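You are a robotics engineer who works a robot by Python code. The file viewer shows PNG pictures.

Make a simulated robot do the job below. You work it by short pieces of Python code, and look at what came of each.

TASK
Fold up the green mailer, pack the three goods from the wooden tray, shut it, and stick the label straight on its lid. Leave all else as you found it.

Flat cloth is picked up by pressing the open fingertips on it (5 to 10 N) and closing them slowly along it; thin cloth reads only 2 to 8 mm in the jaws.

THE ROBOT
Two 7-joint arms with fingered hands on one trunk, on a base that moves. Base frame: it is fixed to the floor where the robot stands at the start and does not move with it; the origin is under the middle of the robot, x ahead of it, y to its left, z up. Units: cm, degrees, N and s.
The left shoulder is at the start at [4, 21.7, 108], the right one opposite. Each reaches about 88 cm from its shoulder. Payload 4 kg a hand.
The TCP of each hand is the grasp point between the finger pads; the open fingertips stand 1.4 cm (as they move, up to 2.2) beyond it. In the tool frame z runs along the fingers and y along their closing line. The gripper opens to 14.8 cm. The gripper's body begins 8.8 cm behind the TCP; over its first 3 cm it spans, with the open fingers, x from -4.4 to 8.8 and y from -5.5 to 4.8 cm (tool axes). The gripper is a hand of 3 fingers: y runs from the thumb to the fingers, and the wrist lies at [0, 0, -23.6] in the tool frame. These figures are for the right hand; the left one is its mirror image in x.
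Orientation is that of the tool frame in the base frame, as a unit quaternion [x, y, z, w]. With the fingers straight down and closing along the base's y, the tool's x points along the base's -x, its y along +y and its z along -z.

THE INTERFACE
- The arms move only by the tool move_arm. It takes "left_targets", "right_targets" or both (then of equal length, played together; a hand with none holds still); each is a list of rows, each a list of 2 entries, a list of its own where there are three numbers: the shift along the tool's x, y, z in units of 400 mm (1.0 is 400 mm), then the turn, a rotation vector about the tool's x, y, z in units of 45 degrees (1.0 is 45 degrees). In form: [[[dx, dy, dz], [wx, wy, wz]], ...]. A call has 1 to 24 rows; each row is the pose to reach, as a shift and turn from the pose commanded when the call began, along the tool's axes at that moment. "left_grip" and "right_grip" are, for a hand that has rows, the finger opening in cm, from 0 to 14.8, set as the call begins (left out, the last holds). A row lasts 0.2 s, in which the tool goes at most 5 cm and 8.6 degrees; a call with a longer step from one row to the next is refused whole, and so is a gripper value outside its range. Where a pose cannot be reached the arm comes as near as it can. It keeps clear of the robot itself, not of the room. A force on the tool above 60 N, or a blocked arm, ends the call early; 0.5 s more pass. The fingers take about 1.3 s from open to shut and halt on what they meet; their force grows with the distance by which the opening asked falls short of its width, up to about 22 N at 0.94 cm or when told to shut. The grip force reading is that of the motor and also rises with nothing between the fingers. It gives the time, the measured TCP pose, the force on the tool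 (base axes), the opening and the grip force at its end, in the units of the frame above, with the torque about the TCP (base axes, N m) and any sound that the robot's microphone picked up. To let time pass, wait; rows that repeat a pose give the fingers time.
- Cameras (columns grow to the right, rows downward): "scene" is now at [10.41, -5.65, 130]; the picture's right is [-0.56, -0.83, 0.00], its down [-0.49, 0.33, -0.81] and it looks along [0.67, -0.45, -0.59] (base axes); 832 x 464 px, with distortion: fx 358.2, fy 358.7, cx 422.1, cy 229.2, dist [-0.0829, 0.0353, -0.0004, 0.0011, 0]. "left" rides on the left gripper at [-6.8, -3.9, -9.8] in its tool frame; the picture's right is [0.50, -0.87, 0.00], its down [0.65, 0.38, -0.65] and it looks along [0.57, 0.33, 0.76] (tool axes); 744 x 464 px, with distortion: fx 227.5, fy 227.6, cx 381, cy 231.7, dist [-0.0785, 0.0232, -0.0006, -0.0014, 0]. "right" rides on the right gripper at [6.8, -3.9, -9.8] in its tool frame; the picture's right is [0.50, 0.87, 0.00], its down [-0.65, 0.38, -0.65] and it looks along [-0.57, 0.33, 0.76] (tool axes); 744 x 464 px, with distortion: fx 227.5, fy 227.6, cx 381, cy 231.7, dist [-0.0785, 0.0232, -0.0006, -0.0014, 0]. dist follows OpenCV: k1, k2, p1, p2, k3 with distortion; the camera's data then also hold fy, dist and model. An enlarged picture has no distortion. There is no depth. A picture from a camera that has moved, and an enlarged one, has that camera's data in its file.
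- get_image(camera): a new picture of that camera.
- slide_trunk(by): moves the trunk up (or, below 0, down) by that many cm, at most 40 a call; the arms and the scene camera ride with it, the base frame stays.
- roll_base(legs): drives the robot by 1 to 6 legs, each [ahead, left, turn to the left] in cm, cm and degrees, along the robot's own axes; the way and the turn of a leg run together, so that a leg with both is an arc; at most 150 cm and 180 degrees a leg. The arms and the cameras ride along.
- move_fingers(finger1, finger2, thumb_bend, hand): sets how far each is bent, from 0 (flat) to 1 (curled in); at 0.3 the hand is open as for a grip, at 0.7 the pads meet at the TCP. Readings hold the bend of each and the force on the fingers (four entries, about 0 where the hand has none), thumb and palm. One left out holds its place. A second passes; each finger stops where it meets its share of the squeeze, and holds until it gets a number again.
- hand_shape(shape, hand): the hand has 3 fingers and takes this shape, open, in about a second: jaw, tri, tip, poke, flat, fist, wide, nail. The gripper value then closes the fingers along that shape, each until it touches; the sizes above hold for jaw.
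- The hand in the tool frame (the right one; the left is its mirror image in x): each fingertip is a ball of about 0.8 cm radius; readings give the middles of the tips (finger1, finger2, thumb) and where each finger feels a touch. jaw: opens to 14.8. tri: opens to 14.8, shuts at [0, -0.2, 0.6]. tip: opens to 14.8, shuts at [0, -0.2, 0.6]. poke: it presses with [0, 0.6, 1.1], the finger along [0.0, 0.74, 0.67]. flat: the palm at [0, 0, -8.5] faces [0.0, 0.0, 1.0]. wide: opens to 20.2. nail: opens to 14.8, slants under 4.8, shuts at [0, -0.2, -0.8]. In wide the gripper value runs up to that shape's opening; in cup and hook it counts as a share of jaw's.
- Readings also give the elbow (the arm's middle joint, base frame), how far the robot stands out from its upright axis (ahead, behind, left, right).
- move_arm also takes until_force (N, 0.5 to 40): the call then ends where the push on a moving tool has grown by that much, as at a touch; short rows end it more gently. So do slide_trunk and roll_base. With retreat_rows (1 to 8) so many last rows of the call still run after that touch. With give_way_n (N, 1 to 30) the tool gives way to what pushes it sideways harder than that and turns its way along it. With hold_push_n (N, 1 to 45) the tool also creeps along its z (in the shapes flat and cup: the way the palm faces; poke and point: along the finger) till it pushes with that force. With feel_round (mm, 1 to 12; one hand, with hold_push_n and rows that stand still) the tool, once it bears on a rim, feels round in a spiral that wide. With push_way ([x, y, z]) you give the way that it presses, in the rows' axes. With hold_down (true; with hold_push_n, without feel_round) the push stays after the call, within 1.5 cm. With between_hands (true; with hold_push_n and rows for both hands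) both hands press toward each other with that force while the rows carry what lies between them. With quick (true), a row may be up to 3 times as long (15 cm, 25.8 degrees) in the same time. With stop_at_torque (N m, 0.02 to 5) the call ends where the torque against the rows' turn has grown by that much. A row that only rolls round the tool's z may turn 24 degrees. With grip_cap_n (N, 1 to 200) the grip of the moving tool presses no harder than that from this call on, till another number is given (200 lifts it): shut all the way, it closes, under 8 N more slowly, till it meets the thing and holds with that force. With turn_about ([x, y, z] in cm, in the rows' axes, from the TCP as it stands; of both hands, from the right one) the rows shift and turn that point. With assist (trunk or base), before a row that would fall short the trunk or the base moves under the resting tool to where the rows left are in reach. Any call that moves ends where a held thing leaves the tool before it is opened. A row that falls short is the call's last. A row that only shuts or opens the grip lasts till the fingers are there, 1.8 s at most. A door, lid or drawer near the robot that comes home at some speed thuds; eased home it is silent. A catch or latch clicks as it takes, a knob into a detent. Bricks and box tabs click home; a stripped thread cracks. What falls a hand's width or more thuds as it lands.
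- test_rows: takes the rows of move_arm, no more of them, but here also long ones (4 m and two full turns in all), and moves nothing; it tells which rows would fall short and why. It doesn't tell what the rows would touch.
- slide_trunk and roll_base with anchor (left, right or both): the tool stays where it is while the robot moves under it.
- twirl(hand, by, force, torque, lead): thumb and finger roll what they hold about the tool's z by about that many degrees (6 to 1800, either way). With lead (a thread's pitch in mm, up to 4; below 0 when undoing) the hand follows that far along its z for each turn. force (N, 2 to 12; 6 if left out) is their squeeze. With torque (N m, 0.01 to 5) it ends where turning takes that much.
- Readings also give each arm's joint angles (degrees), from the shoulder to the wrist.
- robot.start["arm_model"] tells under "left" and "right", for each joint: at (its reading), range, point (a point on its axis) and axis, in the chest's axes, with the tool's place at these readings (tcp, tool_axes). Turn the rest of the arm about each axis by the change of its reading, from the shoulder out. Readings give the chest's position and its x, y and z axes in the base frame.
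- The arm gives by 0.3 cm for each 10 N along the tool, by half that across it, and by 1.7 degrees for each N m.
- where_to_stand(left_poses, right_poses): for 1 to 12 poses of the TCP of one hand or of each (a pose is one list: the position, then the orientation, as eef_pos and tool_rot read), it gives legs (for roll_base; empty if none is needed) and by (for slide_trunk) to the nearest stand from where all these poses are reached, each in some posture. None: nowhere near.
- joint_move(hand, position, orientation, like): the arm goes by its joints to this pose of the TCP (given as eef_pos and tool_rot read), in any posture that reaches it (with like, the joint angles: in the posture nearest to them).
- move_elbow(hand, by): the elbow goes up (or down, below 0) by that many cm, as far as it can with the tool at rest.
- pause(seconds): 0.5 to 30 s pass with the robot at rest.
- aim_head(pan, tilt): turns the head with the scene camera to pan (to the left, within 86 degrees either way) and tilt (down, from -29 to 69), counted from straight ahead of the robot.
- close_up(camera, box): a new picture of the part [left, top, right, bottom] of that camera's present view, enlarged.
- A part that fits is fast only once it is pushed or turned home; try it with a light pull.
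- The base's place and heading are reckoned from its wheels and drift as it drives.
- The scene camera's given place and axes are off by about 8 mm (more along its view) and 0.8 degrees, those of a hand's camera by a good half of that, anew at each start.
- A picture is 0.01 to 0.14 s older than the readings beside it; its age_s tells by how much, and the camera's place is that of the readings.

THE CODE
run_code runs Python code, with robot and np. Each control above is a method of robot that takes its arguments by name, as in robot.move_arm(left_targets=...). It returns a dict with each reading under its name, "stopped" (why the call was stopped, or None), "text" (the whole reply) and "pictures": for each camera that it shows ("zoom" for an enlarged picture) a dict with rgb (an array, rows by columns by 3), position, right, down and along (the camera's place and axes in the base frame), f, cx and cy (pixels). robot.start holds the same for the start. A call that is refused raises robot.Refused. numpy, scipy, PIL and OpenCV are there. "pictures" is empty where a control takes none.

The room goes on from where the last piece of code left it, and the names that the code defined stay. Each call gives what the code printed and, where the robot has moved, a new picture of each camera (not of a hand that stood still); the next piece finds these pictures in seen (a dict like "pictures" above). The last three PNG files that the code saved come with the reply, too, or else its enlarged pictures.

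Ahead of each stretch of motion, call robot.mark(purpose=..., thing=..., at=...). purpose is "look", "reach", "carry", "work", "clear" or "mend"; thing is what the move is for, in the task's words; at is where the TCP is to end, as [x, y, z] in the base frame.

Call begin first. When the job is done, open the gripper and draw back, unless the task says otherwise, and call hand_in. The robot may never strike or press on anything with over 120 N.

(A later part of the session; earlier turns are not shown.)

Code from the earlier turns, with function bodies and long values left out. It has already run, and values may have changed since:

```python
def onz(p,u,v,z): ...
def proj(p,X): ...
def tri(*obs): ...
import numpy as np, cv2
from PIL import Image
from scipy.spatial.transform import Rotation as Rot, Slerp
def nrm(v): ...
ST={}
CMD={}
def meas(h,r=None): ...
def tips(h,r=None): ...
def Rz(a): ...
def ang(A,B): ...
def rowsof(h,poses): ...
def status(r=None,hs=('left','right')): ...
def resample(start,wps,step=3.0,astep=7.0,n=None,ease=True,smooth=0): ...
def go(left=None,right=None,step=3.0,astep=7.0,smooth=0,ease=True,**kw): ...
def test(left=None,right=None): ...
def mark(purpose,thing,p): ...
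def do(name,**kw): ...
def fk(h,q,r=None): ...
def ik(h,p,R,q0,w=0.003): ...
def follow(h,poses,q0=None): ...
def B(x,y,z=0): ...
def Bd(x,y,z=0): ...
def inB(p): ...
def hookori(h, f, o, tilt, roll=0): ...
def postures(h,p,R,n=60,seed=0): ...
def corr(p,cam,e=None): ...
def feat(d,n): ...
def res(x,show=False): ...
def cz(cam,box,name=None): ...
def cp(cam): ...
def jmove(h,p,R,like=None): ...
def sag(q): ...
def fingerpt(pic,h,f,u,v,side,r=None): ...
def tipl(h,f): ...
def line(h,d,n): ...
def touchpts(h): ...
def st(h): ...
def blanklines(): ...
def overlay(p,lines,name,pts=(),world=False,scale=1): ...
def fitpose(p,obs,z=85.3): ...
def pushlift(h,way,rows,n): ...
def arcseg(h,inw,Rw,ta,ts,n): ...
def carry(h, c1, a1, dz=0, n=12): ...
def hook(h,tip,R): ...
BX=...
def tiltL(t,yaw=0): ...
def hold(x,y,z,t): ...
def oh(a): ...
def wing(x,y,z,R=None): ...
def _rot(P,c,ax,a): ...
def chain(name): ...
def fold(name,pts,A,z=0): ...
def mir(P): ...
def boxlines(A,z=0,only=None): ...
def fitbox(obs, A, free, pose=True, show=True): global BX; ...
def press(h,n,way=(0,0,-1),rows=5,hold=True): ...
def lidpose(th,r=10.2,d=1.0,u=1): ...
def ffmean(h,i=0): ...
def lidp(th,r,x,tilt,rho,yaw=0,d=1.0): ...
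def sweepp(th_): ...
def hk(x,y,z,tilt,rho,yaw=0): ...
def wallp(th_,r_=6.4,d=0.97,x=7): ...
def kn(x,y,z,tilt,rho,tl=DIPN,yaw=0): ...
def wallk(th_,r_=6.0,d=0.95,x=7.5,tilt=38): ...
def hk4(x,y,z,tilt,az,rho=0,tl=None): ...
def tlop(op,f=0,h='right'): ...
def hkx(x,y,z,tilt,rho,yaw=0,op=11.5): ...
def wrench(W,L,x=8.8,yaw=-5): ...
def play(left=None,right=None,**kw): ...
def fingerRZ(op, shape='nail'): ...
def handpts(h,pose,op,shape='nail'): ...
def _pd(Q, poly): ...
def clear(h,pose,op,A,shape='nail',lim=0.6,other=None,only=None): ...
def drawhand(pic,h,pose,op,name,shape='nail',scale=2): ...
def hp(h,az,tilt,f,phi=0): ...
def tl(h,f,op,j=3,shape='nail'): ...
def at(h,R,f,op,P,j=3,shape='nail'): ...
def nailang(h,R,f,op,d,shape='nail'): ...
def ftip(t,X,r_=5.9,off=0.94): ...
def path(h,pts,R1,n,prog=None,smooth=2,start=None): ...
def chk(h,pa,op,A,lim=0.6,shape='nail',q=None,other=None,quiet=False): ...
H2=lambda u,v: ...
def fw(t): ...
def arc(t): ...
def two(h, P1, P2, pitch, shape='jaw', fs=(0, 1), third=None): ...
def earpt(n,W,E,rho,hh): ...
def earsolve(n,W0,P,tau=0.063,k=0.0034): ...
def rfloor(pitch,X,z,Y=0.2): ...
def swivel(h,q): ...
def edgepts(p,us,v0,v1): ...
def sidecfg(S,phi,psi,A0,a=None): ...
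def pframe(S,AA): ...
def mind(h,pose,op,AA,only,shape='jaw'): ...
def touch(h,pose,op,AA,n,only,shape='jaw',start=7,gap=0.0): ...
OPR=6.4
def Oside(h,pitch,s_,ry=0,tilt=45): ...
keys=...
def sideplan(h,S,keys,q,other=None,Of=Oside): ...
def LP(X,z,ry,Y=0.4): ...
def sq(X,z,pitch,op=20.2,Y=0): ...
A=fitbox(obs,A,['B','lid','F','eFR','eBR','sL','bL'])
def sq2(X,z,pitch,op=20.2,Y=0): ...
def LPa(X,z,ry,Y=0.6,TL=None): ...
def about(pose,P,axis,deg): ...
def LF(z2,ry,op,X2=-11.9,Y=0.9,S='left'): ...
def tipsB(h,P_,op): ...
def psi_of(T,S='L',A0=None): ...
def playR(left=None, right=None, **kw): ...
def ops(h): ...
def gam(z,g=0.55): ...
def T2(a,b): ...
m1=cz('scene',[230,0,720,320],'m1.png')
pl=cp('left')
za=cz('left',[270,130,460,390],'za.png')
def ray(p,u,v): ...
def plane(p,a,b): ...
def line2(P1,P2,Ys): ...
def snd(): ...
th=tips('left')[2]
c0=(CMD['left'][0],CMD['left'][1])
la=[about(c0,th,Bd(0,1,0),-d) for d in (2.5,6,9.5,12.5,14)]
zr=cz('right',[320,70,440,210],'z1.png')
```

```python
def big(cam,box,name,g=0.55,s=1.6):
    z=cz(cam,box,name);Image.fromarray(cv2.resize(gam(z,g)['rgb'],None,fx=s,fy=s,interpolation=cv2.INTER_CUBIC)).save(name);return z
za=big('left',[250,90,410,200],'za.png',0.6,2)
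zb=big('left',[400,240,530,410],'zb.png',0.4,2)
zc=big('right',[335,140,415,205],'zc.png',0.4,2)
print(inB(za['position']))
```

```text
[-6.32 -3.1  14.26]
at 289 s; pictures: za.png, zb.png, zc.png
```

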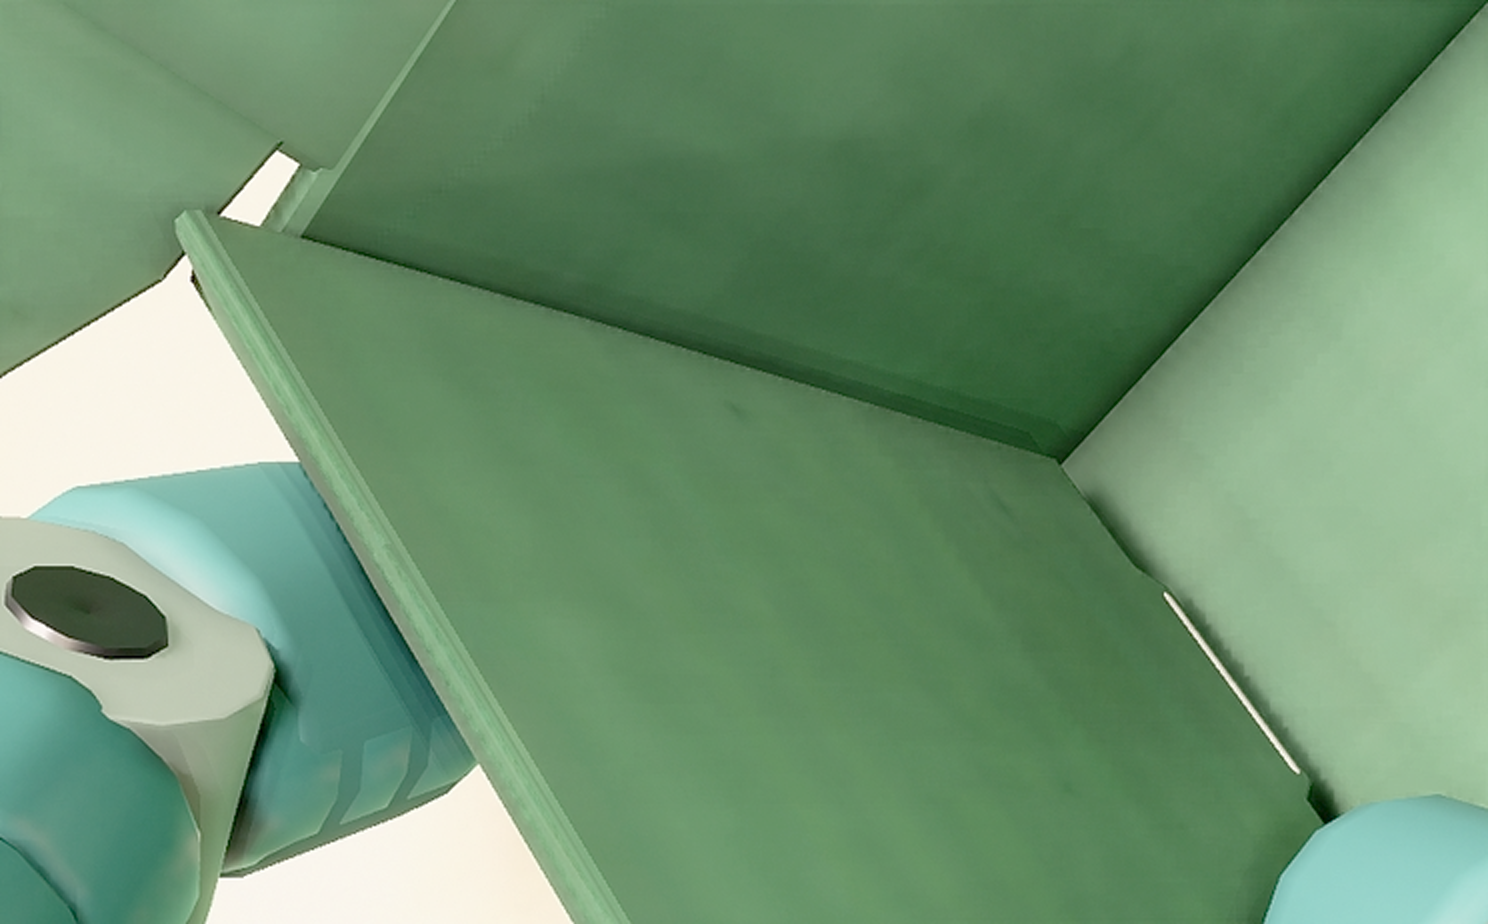

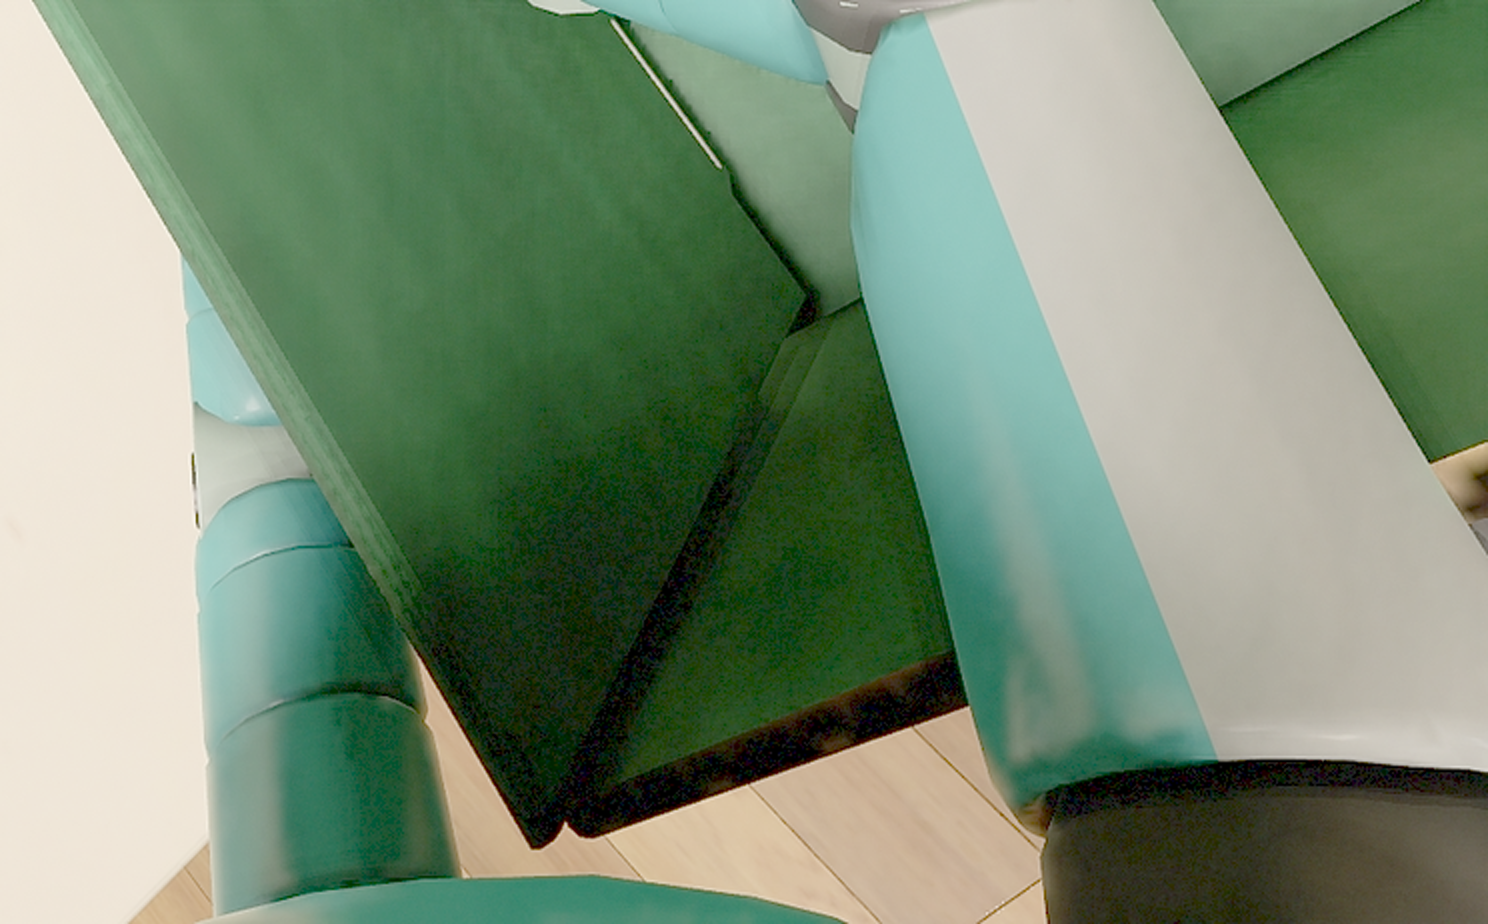

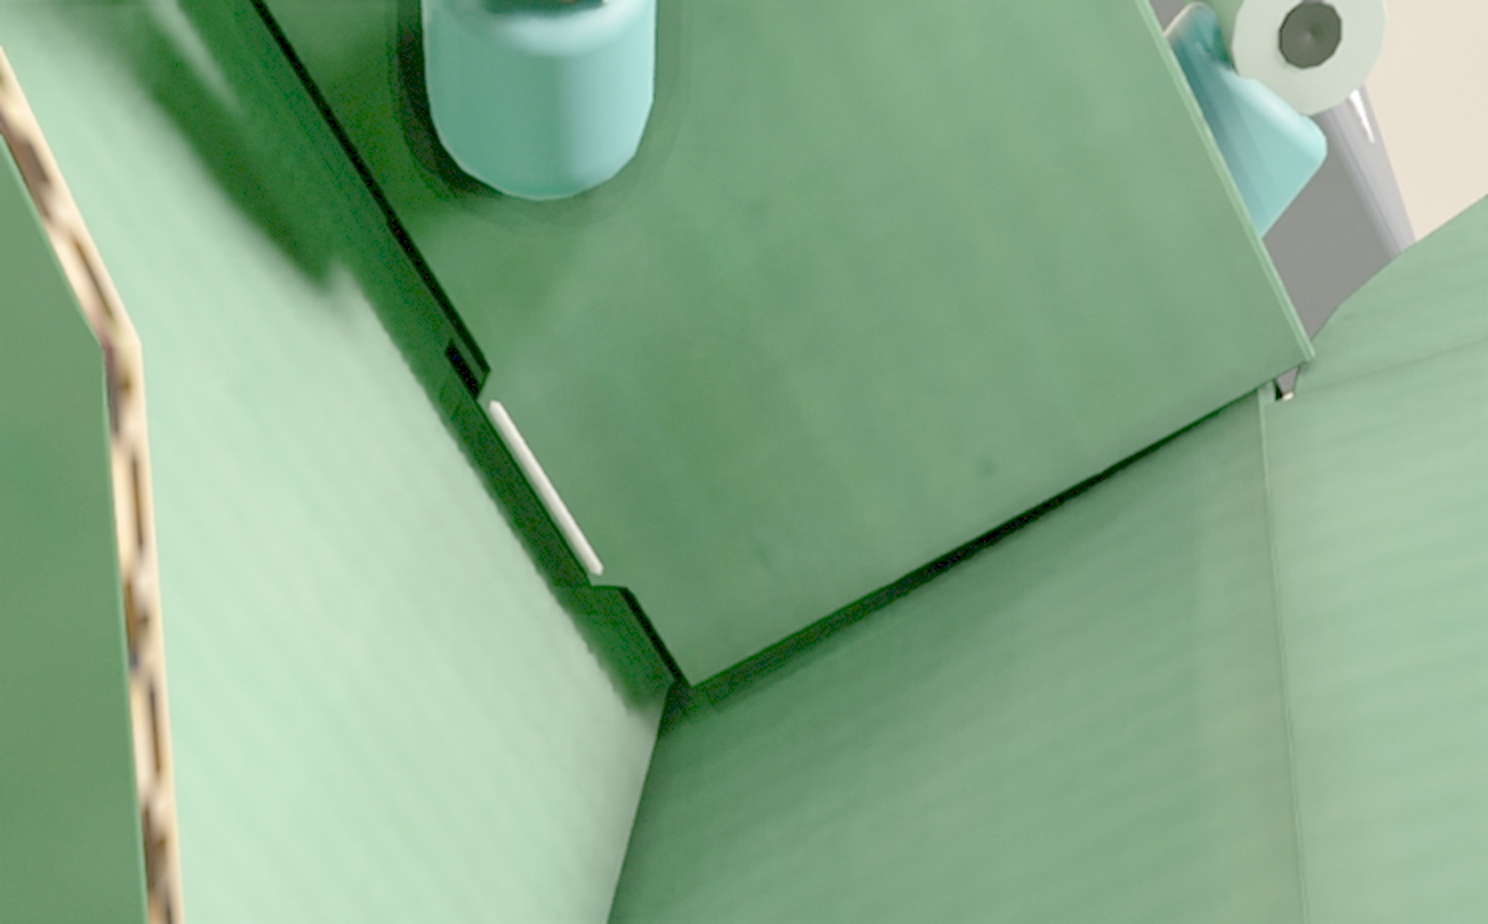

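```python
do('pause',seconds=0.5);st(['left','right']);print(snd(),ST['r']['left_bend'],ST['r']['left_mean force'],ST['r']['left_moment'])
o=ops('left');print(o,clear('left',meas('left'),o,A,'jaw',0.9))
```

```text
t 289.7 stop:  []
  left B [-10.24   0.47   3.15] err [ 0.03  0.07 -0.09] F [-6.63  0.92 15.4 ] ff [6.3, 6.2, 0.0, 0.0, 11.5, 0.0] open 4.9
    tips [[-11.63, 4.9, 6.57], [-11.89, 0.9, 2.47], [-9.12, 0.59, 2.62]] touch [[-11.15, 4.77, 6.55], [-11.37, 0.83, 2.55], [-9.7, 0.57, 2.55]] q [103.0, 43.0, -113.0, 129.0, -159.0, 70.0, -35.0]
  right B [10.35 -0.18  6.65] err [ 0.17 -0.02 -0.05] F [ 2.32 -0.06 -1.  ] ff [0.0, 0.7, 0.1, 0.1, 2.2, 0.0] open 14.87
    tips [[9.6, -0.25, 15.04], [9.55, 7.12, 2.49], [10.41, -7.39, 2.43]] touch [None, [10.13, 6.27, 2.56], [9.91, -7.21, 2.39]] q [29.0, 0.0, 18.0, 103.0, -138.0, 128.0, 145.0]
[] [0.43, 0.67, 0.68] [1.88, 4.97, 12.92] [-0.29, 0.25, 0.32]
[9.86992589339616, 1.8725206982824472, 0.6000909072126999] {'f3>F': (-0.3, 'prox', 'in'), 'palm>F': (0.9, '', 'out'), 'f2>eFL': (0.09, 'tip', 'out'), 'f3>eFL': (0.82, 'tip', 'in'), 'f1>eBL': (0.07, 'tip', 'out'), 'f2>eBL': (-0.04, 'tip', 'out'), 'f3>eBL': (0.49, 'tip', 'in'), 'f1>sL': (-0.35, 'tip', 'out'), 'f2>sL': (-0.42, 'tip', 'out'), 'f3>sL': (0.84, 'tip', 'in'), 'palm>sL': (0.86, '', 'out'), 'f1>aL': (-0.26, 'dist', 'out'), 'palm>aL': (0.67, '', 'out'), 'f1>bL': (0.24, 'dist', 'in'), 'f3>bL': (-0.6, 'tip', 'out'), 'palm>bL': (0.67, '', 'in')}
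at 290 s; pictures: scene
```

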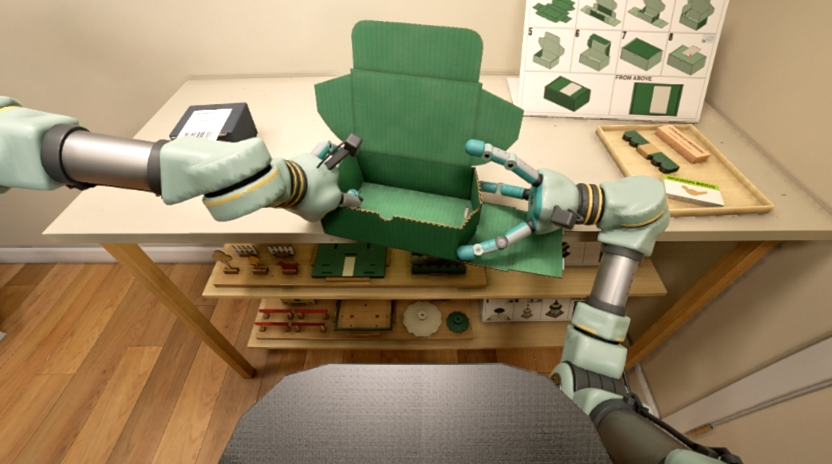

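```python
def T3(a,b):
    r=tri((za,*H2(*a)),(zc,*H2(*b)));return inB(r[0]).round(2),r[1]
for n,a,b in (('mark far',(1166,594),(599,571)),('mark near',(1298,772),(494,404)),('corner',(1058,460),(692,687)),('top corner',(205,213),(1308,362)),('lid root',(300,167),(1277,403))):
    print(n,T3(a,b))
print('crease',line2(plane(za,H2(1062,462),H2(1487,5)),plane(zc,H2(668,692),H2(609,922)),[6.0,6.5]) if 0 else '')
def line3(P1,P2,Xs):
    nx=Bd(1,0,0);return np.array([inB(np.linalg.solve(np.array([P1[0],P2[0],nx]),[P1[1],P2[1],nx@B(X,0,0)])) for X in Xs]).round(2)
print('base crease',line3(plane(za,H2(1062,462),H2(1487,5)),plane(zc,H2(668,692),H2(609,922)),[-9,-5]))
print('top crease',line3(plane(za,H2(302,237),H2(455,0)),plane(zc,H2(1260,390),H2(1308,922)),[-9,-7]))
print('slot',[inB(onz(zc,*H2(*u),85.3)).round(2) for u in ((446,353),(453,341))])
```

```text
mark far (array([-9.09,  4.77,  0.37]), [0.08, 0.08])
mark near (array([-9.17,  2.76,  0.35]), [0.07, 0.07])
corner (array([-9.04,  6.32,  0.57]), [0.08, 0.08])
top corner (array([-10.46,   6.65,   7.57]), [0.1, 0.1])
lid root (array([-10.01,   6.73,   7.18]), [0.11, 0.11])
crease 
base crease [[-9.    7.31 -0.81]
 [-5.    7.02 -0.66]]
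top crease [[-9.    7.19  6.72]
 [-7.    7.15  6.72]]
slot [array([-9.71,  2.17,  0.  ]), array([-10.08,   2.2 ,   0.  ])]
at 290 s; pictures: none, as the robot has not moved
```

```python
A.update(sL=90,aL=35,bL=133)
do('move_fingers',hand='left',finger1=0.42,finger2=0.655,thumb_bend=0.665);st(['left']);print(ST['r']['left_bend'])
pm,Rm=meas('left');R1=Oside('left',-4,1,-1);p1=B(-10.25,0.45,5.1)
Rc=CMD['left'][1]
la=path('left',[B(-10.3,0.45,4.3),B(-10.3,0.45,5.2),p1],R1,7,prog=(0.35,1),smooth=1)
for P_ in la: print(tipsB('left',P_,[10.2,1.9,1.9]).round(2).tolist())
playR(left=la);st(['left','right'])
za=big('left',[220,90,420,230],'za.png',0.6,1.5);zr=cz('right',[320,70,440,210],'z1.png');Image.fromarray(gam(zr)['rgb']).save('z1.png')
```

```text
t 291.1 stop:  []
  left B [-10.2    0.21   2.21] err [ 0.07 -0.18 -1.03] F [-2.36  1.46  3.5 ] ff [3.6, 3.0, 0.0, 0.0, 6.1, 0.0] open 5.32
    tips [[-11.82, 4.64, 5.43], [-12.03, 0.85, 1.52], [-8.4, 0.13, 1.56]] touch [[-11.14, 4.67, 5.57], [-11.44, 0.79, 1.42], [-9.09, 0.16, 1.54]] q [102.0, 42.0, -113.0, 128.0, -159.0, 70.0, -35.0]
[0.43, 0.66, 0.64]
[[-11.62, 4.95, 7.03], [-11.46, 0.09, 2.08], [-8.54, 0.36, 2.84]]
[[-11.63, 4.97, 7.34], [-11.47, 0.1, 2.39], [-8.55, 0.38, 3.15]]
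[[-11.5, 5.0, 7.72], [-11.52, 0.13, 2.77], [-8.57, 0.37, 3.44]]
[[-11.18, 5.03, 8.13], [-11.61, 0.17, 3.19], [-8.62, 0.34, 3.69]]
[[-10.85, 5.04, 8.52], [-11.69, 0.2, 3.62], [-8.68, 0.31, 3.93]]
[[-10.5, 5.05, 8.8], [-11.75, 0.24, 3.95], [-8.73, 0.27, 4.08]]
[[-10.32, 5.05, 8.85], [-11.75, 0.26, 4.03], [-8.72, 0.26, 4.08]]
t 293.2 stop:  []
  left B [-10.12   0.42   4.09] err [ 0.13 -0.03 -1.01] F [-1.32  1.07  0.2 ] ff [7.0, 0.0, 0.0, 0.1, 5.3, 0.0] open 5.38
    tips [[-10.34, 5.07, 7.85], [-11.94, 0.96, 3.85], [-8.78, 0.37, 3.05]] touch [[-9.79, 4.73, 8.41], None, [-9.34, 0.57, 3.07]] q [109.0, 37.0, -118.0, 129.0, -158.0, 76.0, -44.0]
  right B [10.36 -0.15  6.68] err [ 0.18  0.01 -0.02] F [-0.91 -0.9  -0.7 ] ff [0.4, 0.0, 0.0, 0.1, 0.4, 0.0] open 14.95
    tips [[9.63, -0.2, 15.07], [9.63, 6.99, 2.56], [10.44, -7.47, 2.47]] touch [[17.2, 1.19, 12.11], None, None] q [29.0, 0.0, 18.0, 104.0, -138.0, 128.0, 145.0]
at 294 s; pictures: scene, left, za.png, z1.png
```

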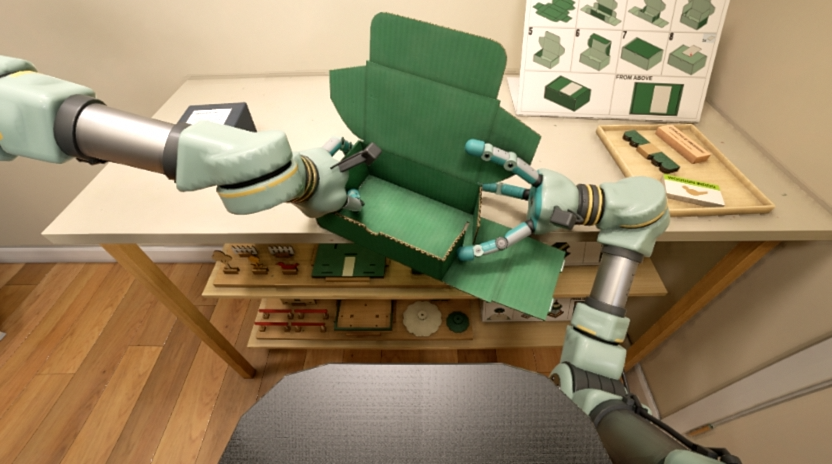

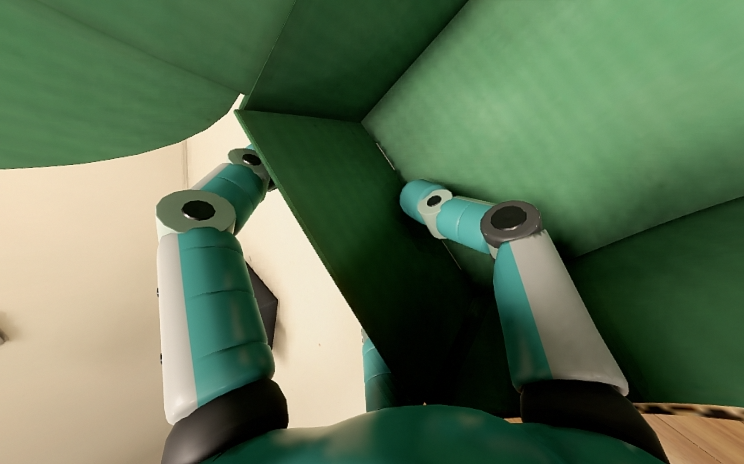

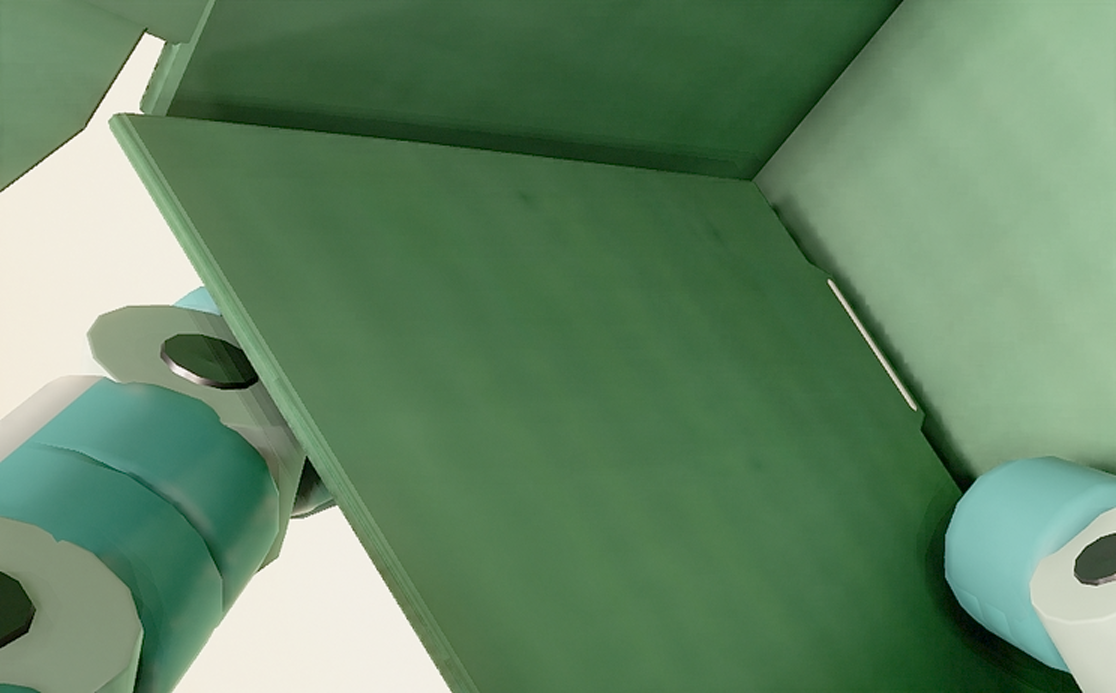

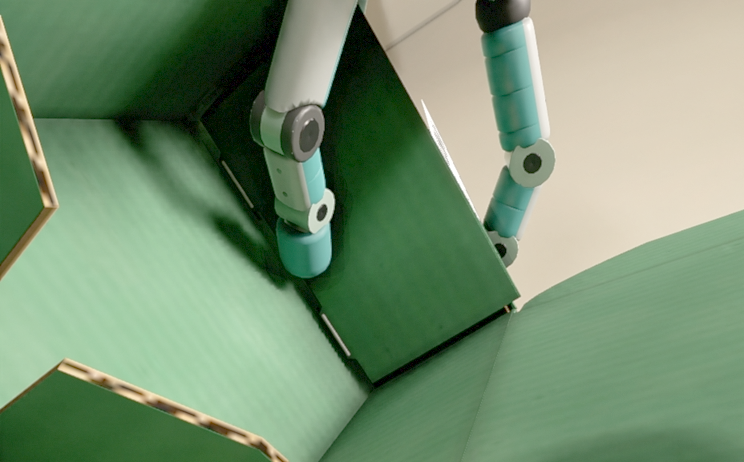

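```python
m1=cz('scene',[230,0,720,340],'m1.png');Image.fromarray(cv2.resize(m1['rgb'],None,fx=2,fy=2,interpolation=cv2.INTER_CUBIC)).save('m1o.png')
pr=cp('right');Image.fromarray(cv2.resize(gam(pr,0.7)['rgb'],None,fx=2,fy=2,interpolation=cv2.INTER_CUBIC)).save('pr.png')
```

```text
at 294 s; pictures: m1.png, m1o.png, pr.png
```

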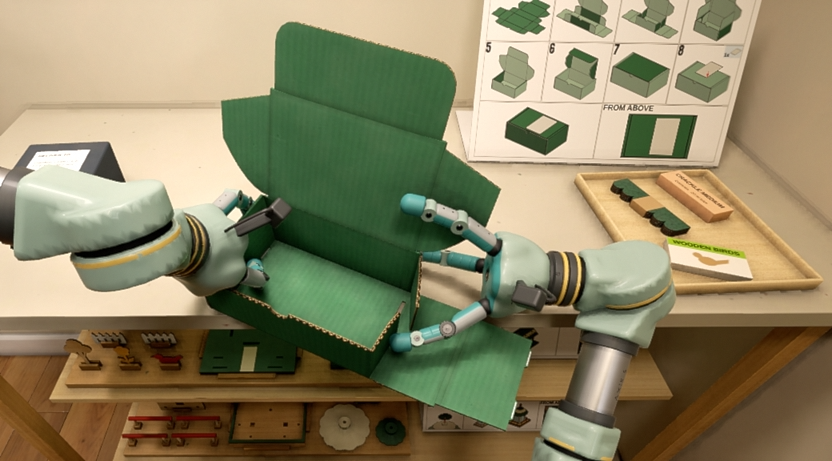

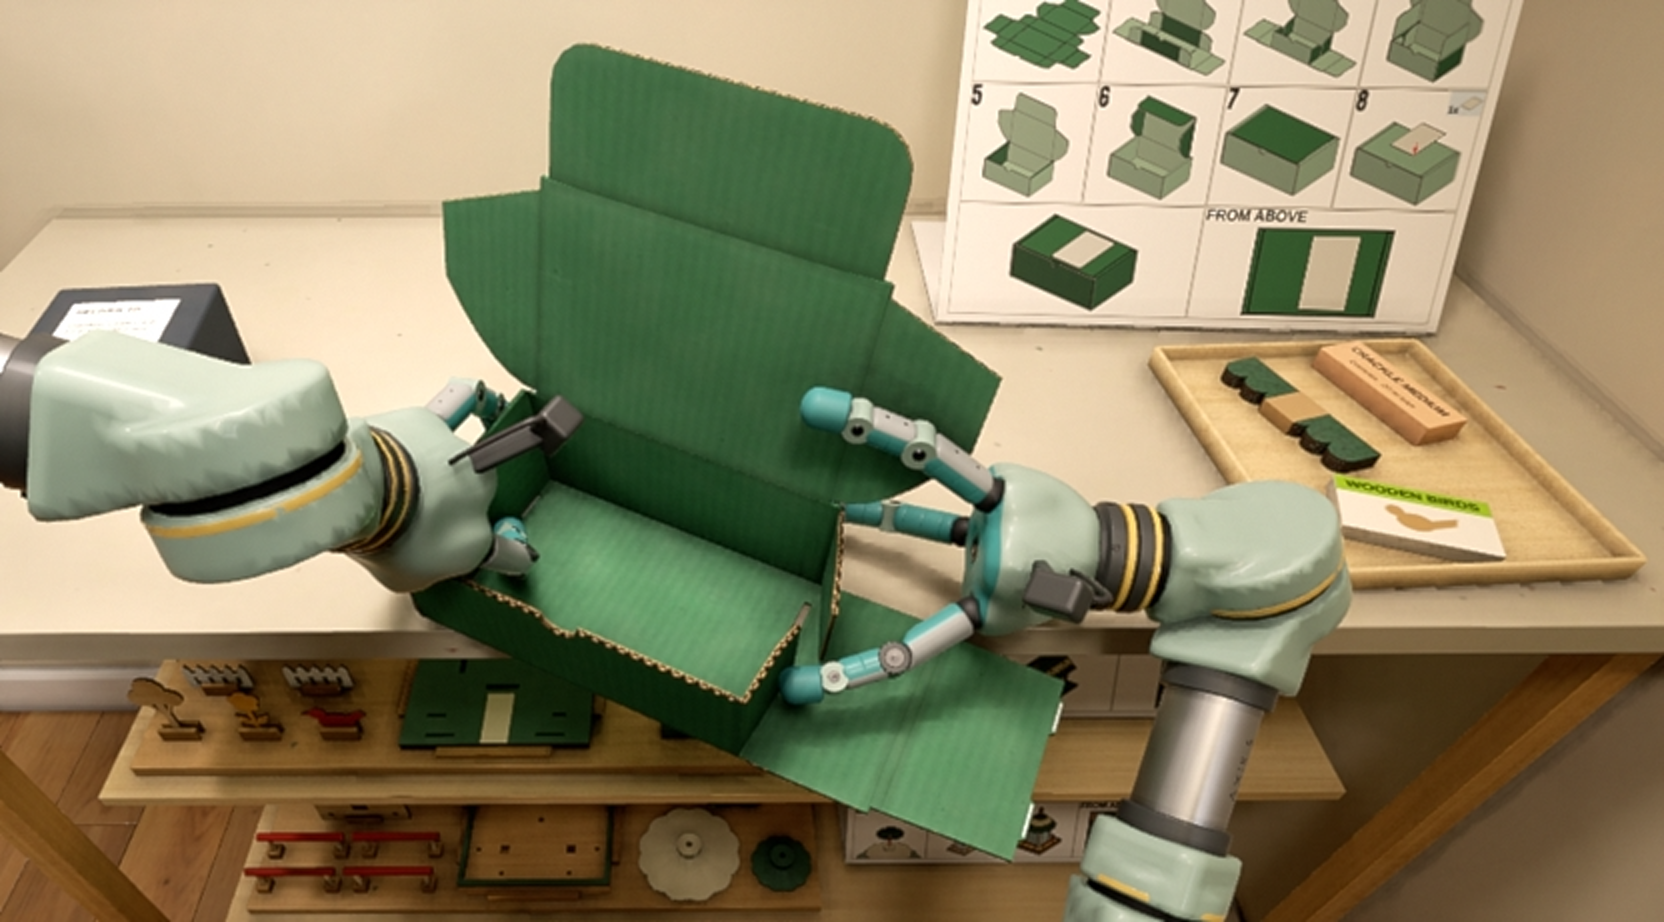

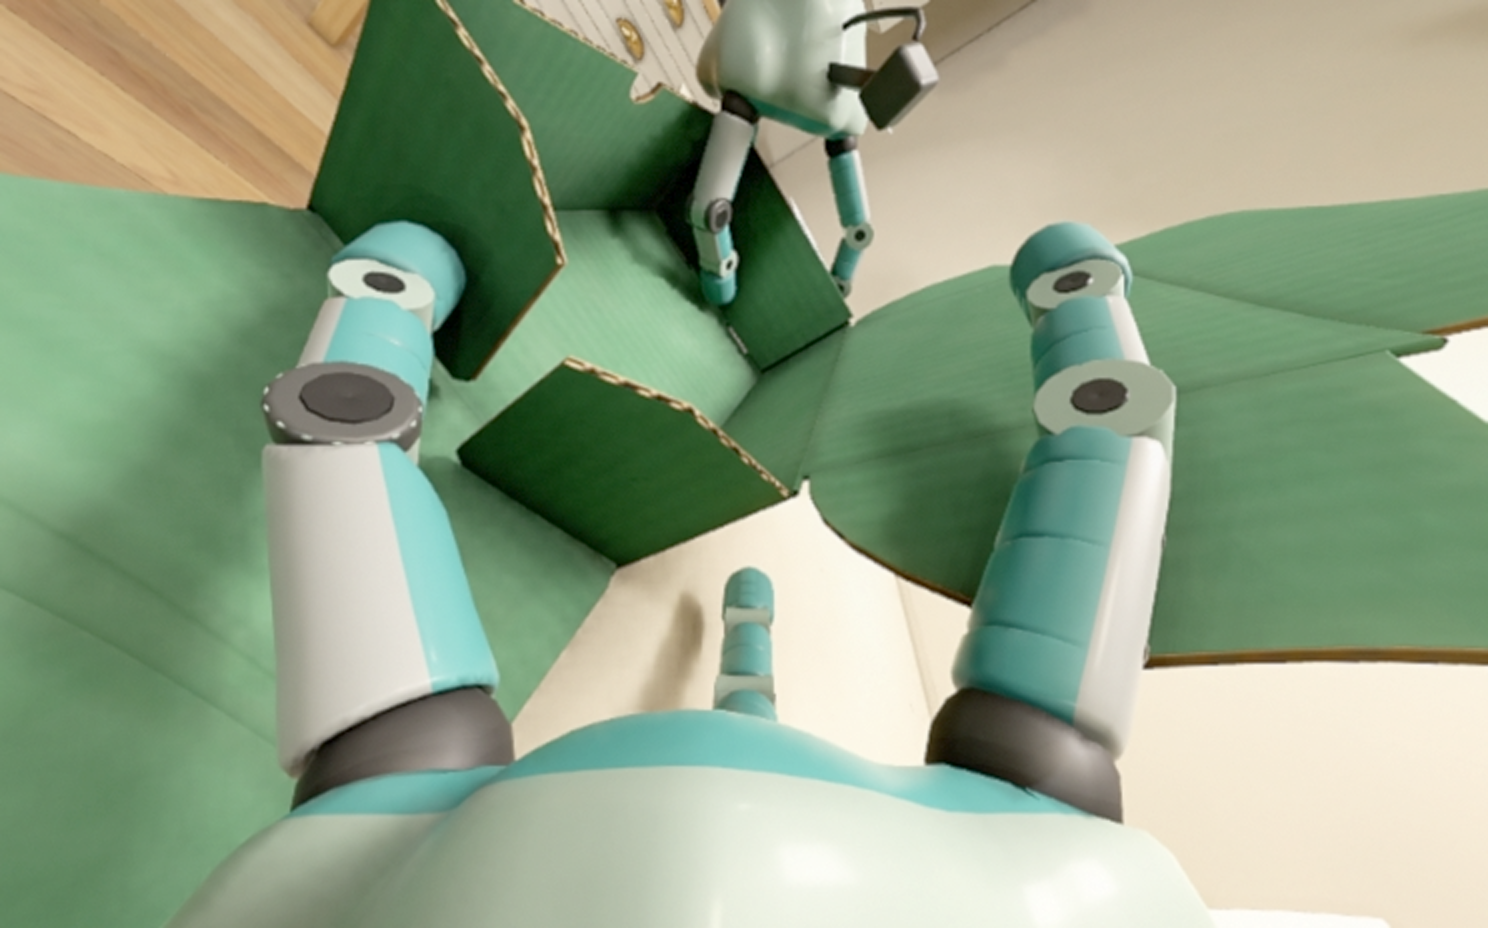

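```python
from scipy.optimize import least_squares
def fit6(obs,A,free,x0=None,prior=0.01):
    def f(x):
        AA=dict(A);AA.update(zip(free,x[6:]));Rb=Rot.from_rotvec(np.radians(x[3:6])).as_matrix();o=[]
        for p,n,pt,uv in obs:
            X=x[:3]+Rb@fold(n,[pt],AA)[0];d=np.linalg.norm(X-p['position']);o+=list((proj(p,X)[0]-uv)*d/p['f'])
        return np.r_[o,[prior*(x[6+i]-A[k]) for i,k in enumerate(free)]]
    s=least_squares(f,np.r_[BX['c'],0,0,BX['a'],[A[k] for k in free]] if x0 is None else x0)
    AA=dict(A);AA.update(zip(free,s.x[6:].round(1)));Rb=Rot.from_rotvec(np.radians(s.x[3:6])).as_matrix()
    print('c',s.x[:3].round(2),'ypr',Rot.from_matrix(Rb).as_euler('ZYX',degrees=True).round(1),{k:float(AA[k]) for k in free},'res',np.linalg.norm(s.fun[:2*len(obs)].reshape(-1,2),axis=1).round(2))
    return s.x[:3],Rb,AA
obs=[(m1,'wL',(-16.15,24.2),H2(443,202)),(m1,'wR',(16.15,24.2),H2(1001,379)),(m1,'B',(10.6,14.1),H2(843,507)),(m1,'F',(10.6,-14.02,-0.14),H2(745,700)),(m1,'F',(0,-13,-0.14),H2(568,634)),
(m1,'base',(10.85,-6.8,-0.2),H2(740,753)),(m1,'bR',(26.03,-6.08),H2(1012,860)),(m1,'bR',(26.03,6.08),H2(1063,680)),(m1,'bL',(-18.85,6.4,-0.28),H2(528,391)),(m1,'bL',(-26.03,6.08,-0.28),H2(553,478)),
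(pr,'base',(10.85,6.8,-0.14),H2(615,569)),(pr,'base',(10.85,-6.8,-0.14),H2(309,208)),(pr,'B',(10.6,14.1,-0.14),H2(795,495)),(pr,'bL',(-18.85,6.4,-0.28),H2(850,320)),(pr,'bL',(-26.03,6.08,-0.28),H2(763,369)),(pr,'eFR',(16.81,-12.21,-0.14),H2(563,263)),(pr,'eBR',(16.81,12.21,-0.14),H2(568,362)),
(za,'bL',(-18.85,6.4,-0.28),(126/1.5,114/1.5)),(za,'bL',(-26.03,6.08,-0.28),(752/1.5,180/1.5))]
c6,R6,A6=fit6(obs,A,['F','B','lid','sL','bL','eFR','eBR'])
print('base corners',[(c6+R6@np.array([x,y,-0.3])).round(1) for x,y in ((-10.85,-6.7),(-10.85,6.7),(10.85,6.7),(10.85,-6.7),(26,6),(26,-6))])
for h in ('left','right'): print(h,((tips(h)-c6)@R6).round(2).tolist(),((meas(h)[0]-c6)@R6).round(2))
print((R6.T@meas('left')[1]).round(2));print((Rz(-BX['a'])@Oside('left',-4,1,0)).round(2))
```

```text
c [-3.12 29.83 85.95] ypr [-25.1   4.6   5. ] {'F': 83.8, 'B': 91.9, 'lid': -18.0, 'sL': 90.8, 'bL': 134.5, 'eFR': 76.9, 'eBR': 70.5} res [0.09 0.06 0.35 0.08 0.35 0.41 0.07 0.3  0.09 0.27 0.59 0.09 0.4  0.7  0.27 0.03 0.2  0.28 0.34]
base corners [array([-15.8,  28.4,  85.9]), array([-10.1,  40.5,  87.1]), array([ 9.5, 31.3, 85.4]), array([ 3.8, 19.3, 84.2]), array([22.9, 24.3, 84.1]), array([17.8, 13.5, 83.1])]
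left [[-11.59, 4.84, 5.89], [-11.9, 0.13, 2.26], [-8.62, 0.23, 1.71]] [-10.03   0.06   2.65]
right [[8.42, 5.0, 14.76], [7.78, 10.88, 1.6], [11.85, -2.95, 3.05]] [9.78 4.49 6.47]
[[-0.29 -0.95 -0.09]
 [-0.76  0.17  0.62]
 [-0.58  0.25 -0.78]]
[[-0.5  -0.87 -0.  ]
 [-0.61  0.35  0.71]
 [-0.61  0.35 -0.71]]
at 294 s; pictures: none, as the robot has not moved
```

```python
BXold=dict(BX);BX['c']=np.array([-0.5,31.0,85.3]);BX['a']=-2.0
A.update({k:float(A6[k]) for k in ('lid','eFR','eBR')});A.update(F=86,B=90,sR=0,aR=0,bR=0)
print(robot.start['arm_model']['right']['at'],robot.start['arm_model']['right']['range'])
OsR=lambda h,pt,s_,ry:Oside(h,pt,s_,-ry)
Pend=at('right',OsR('right',-4,1,0),2,OPR,(5.0,0.9,5.2),shape='jaw')
ps=postures('right',*Pend,n=80);seen_=[]
for m_,q_,el in ps:
    if all(np.abs(q_-s_).max()>35 for s_ in seen_): seen_.append(q_);print(round(m_),q_.round(),el.round())
AA=sidecfg('R',0,0,A);o,d,n=pframe('R',AA);P0_=at('right',OsR('right',20,0,0),1,OPR,o+5.7*d+0.94*n+[0,-4.8,0],shape='jaw')
print(inB(P0_[0]),tipsB('right',P0_,OPR))
ps=postures('right',*P0_,n=80);seen_=[]
for m_,q_,el in ps:
    if all(np.abs(q_-s_).max()>35 for s_ in seen_): seen_.append(q_);print(round(m_),q_.round(),el.round())
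print('now',np.round(ST['r']['right_joint angles']),ang(P0_[1],CMD['right'][1]))
```

```text
[5.41, 129.13, -4.96, 122.69, -79.64, 84.78, 88.62] [[-66.0, 170.0], [-23.0, 147.0], [-147.0, 147.0], [2.0, 144.0], [-164.0, 164.0], [-164.0, 164.0], [-172.0, 172.0]]
15 [ 122.   17. -127.  127. -149.   81.  -21.] [ 30.  15. 125.]
12 [  85.   27.  -81.  127.   92. -130. -160.] [ 35.  18. 105.]
6 [  68.   22.  -62.  127.  146.  158. -112.] [32. 17. 96.]
[23.75 -4.8   2.88] [[22.5  -1.34  4.56]
 [24.55 -4.8  -1.08]
 [22.5  -8.26  4.56]]
15 [  30.   52.  -18.   94.  -86.   97. -157.] [50. -2. 89.]
13 [  28.   42.   -4.   94.  151. -113.   96.] [46. -1. 85.]
11 [105.   3. 135.  94.  17. 153.  62.] [ 25.  19. 115.]
8 [ 107.    5.  139.   94.  -44. -144.    4.] [ 27.  19. 116.]
7 [  51.   66.  -58.   94.  -57.   77. -165.] [54. -2. 98.]
6 [ 109.   61. -141.   94. -156.  -66.   18.] [ 52.   3. 112.]
6 [-60. 133.  10.  94.  11.  74. 138.] [ 48.   7. 118.]
3 [ 102.   64. -130.   94.  -19.   66.  169.] [ 53.   2. 110.]
2 [ -64.  125.   23.   94. -142.  -69.    8.] [ 51.   5. 115.]
1 [  30.   24.   17.   94.  163. -153.  129.] [37.  3. 81.]
1 [ 46.  64. -49.  94. 163. -79.  62.] [53. -2. 97.]
now [  29.    0.   18.  104. -138.  128.  145.] 61.521917960558824
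at 294 s; pictures: none, as the robot has not moved
```

```python
import io,contextlib
lo,hi=np.array(robot.start['arm_model']['right']['range']).T
def quiet(f,*a,**k):
    with contextlib.redirect_stdout(io.StringIO()): return f(*a,**k)
RP=quiet(sideplan,'right','R',keys,np.array([109,61,-141,94,-156,-66,18.]),None,OsR)
def trace(h,poses,q,every=3):
    w=0;mm=999;out=[];prev=(poses[0])
    for i,P_ in enumerate(poses):
        sub=resample(prev,[P_],n=max(1,int(np.ceil(ang(prev[1],P_[1])/4))),ease=False);prev=P_
        for s_ in sub:
            q0=q;q,e=follow(h,[s_],q);w=max(w,e);mm=min(mm,np.min(np.minimum(q-lo,hi-q)))
        if i%every==0 or i==len(poses)-1: out.append(q.round().astype(int).tolist())
    return round(w,2),round(mm),out
for q0 in ([109,61,-141,94,-156,-66,18.],[30,52,-18,94,-86,97,-157.],[105,3,135,94,17,153,62.],[51,66,-58,94,-57,77,-165.],[46,64,-49,94,163,-79,62.],[28,42,-4,94,151,-113,96.],[90,66,-110,94,-170,-66,30.]):
    q_,e=ik('right',*RP[0],np.array(q0));r_=trace('right',RP,q_,4);print(r_[0],r_[1]);[print('   ',x) for x in r_[2]]
```

```text
0.0 1
    [109, 61, -141, 94, -156, -66, 18]
    [114, 60, -136, 96, -147, -68, 25]
    [99, 51, -125, 93, -132, -65, 11]
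    [129, 51, -144, 120, -150, -5, -1]
    [143, 21, -144, 131, -142, 47, -3]
    [136, 15, -141, 130, -149, 57, 5]
    [135, 7, -145, 129, -146, 60, 2]
0.0 1
    [30, 52, -18, 94, -86, 97, -157]
    [39, 46, -15, 96, -82, 95, -143]
    [38, 33, -15, 93, -81, 86, -143]
    [47, 44, -25, 120, -122, 80, -101]
    [88, 38, -72, 131, -163, 115, -69]
    [98, 33, -93, 130, -163, 105, -48]
    [104, 28, -104, 129, -163, 107, -47]
12.08 1
    [105, 3, 135, 94, 17, 153, 62]
    [118, 3, 143, 96, 10, 159, 68]
    [115, -5, 146, 96, 22, 163, 69]
    [125, -22, 136, 120, 66, 125, 95]
    [141, -22, 146, 127, 88, 83, 112]
    [133, -22, 146, 128, 92, 89, 106]
    [131, -22, 146, 129, 97, 86, 97]
0.0 1
    [51, 66, -58, 94, -57, 76, -165]
    [58, 62, -53, 96, -50, 74, -155]
    [52, 50, -50, 93, -44, 64, -158]
    [79, 61, -74, 120, -101, 42, -86]
    [104, 40, -91, 131, -152, 97, -53]
    [101, 33, -96, 130, -161, 103, -45]
    [104, 28, -104, 129, -163, 107, -47]
4.15 1
    [46, 64, -49, 94, 163, -79, 62]
    [47, 57, -35, 96, 163, -81, 78]
    [44, 44, -33, 93, 159, -71, 70]
    [62, 56, -50, 120, 101, -57, 120]
    [94, 43, -79, 127, 90, -96, 171]
    [42, 4, -24, 132, 83, -163, 171]
    [43, 9, -33, 131, 80, -163, 171]
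4.15 1
    [28, 42, -4, 94, 151, -113, 96]
    [38, 39, -5, 96, 153, -105, 104]
    [36, 24, -3, 93, 144, -98, 97]
    [42, 34, -13, 120, 107, -98, 129]
    [94, 43, -79, 127, 90, -96, 171]
    [42, 4, -24, 132, 83, -163, 171]
    [43, 9, -33, 131, 80, -163, 171]
0.01 1
    [102, 64, -131, 94, -163, -66, 25]
    [109, 62, -127, 96, -153, -67, 30]
    [94, 53, -117, 93, -139, -63, 15]
    [129, 51, -143, 120, -161, -4, 10]
    [143, 21, -144, 131, -142, 47, -3]
    [136, 15, -141, 130, -149, 57, 5]
    [135, 7, -145, 129, -146, 60, 2]
at 294 s; pictures: none, as the robot has not moved
```

```python
mark('mend','green mailer',B(-10,0,2.7))
do('move_fingers',hand='left',finger2=0.74,thumb_bend=0.69);st('left');print(ST['r']['left_bend'])
p0,R0=CMD['right'];pe=p0-R0[:,2]*13+np.array([0,-1.5,6.0])
ra=path('right',[p0-R0[:,2]*4+[0,0,0.6],pe],R0,5,smooth=1);print(inB(pe),test(right=ra))
playR(right=ra,grip_cap_n=200);st(['left','right'])
m1=cz('scene',[230,0,720,340],'m1.png');overlay(m1,[(c6+l@R6.T) for l in map(np.array,boxlines(A6))],'m1o.png',world=True,scale=2)
```

```text
t 294.7 stop:  []
  left B [-11.6    2.37   3.96] err [ 0.17 -0.1  -1.14] F [-0.1 -1.4  0.6] ff [0.1, 13.4, 0.0, 0.0, 12.8, 0.0] open 4.97
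    tips [[-10.95, 6.99, 7.7], [-12.68, 3.05, 4.04], [-10.89, 2.25, 3.25]] touch [None, [-12.29, 2.78, 3.94], [-11.38, 2.44, 3.32]] q [109.0, 37.0, -118.0, 129.0, -158.0, 76.0, -44.0]
[0.42, 0.71, 0.69]
[21.22 -4.59 13.16] every row is in reach
right fingertips at the last pose, as now bent (base frame): [[50.2, -76.4, 106.8], [57.5, -77.2, 94.3], [43.0, -76.5, 94.2]]
t 296.7 stop:  []
  left B [-11.68   2.4    4.01] err [ 0.08 -0.07 -1.09] F [-0.16 -0.89 -0.4 ] ff [0.0, 12.7, 0.0, 0.0, 12.6, 0.0] open 4.93
    tips [[-11.03, 7.03, 7.75], [-12.67, 3.01, 4.08], [-10.98, 2.29, 3.3]] touch [None, [-12.16, 2.82, 4.0], [-11.35, 2.53, 3.38]] q [109.0, 37.0, -118.0, 129.0, -158.0, 76.0, -44.0]
  right B [21.33 -4.73 13.09] err [ 0.11 -0.13 -0.07] F [1.51 0.09 0.  ] ff [0.0, 0.0, 0.0, 0.1, 0.0, 0.1] open 14.97
    tips [[20.6, -4.67, 21.48], [21.85, 2.45, 8.99], [20.16, -11.94, 8.86]] touch [None, None, None] q [33.0, 15.0, 28.0, 104.0, -129.0, 139.0, 149.0]
at 297 s; pictures: scene, right, m1.png, m1o.png
```

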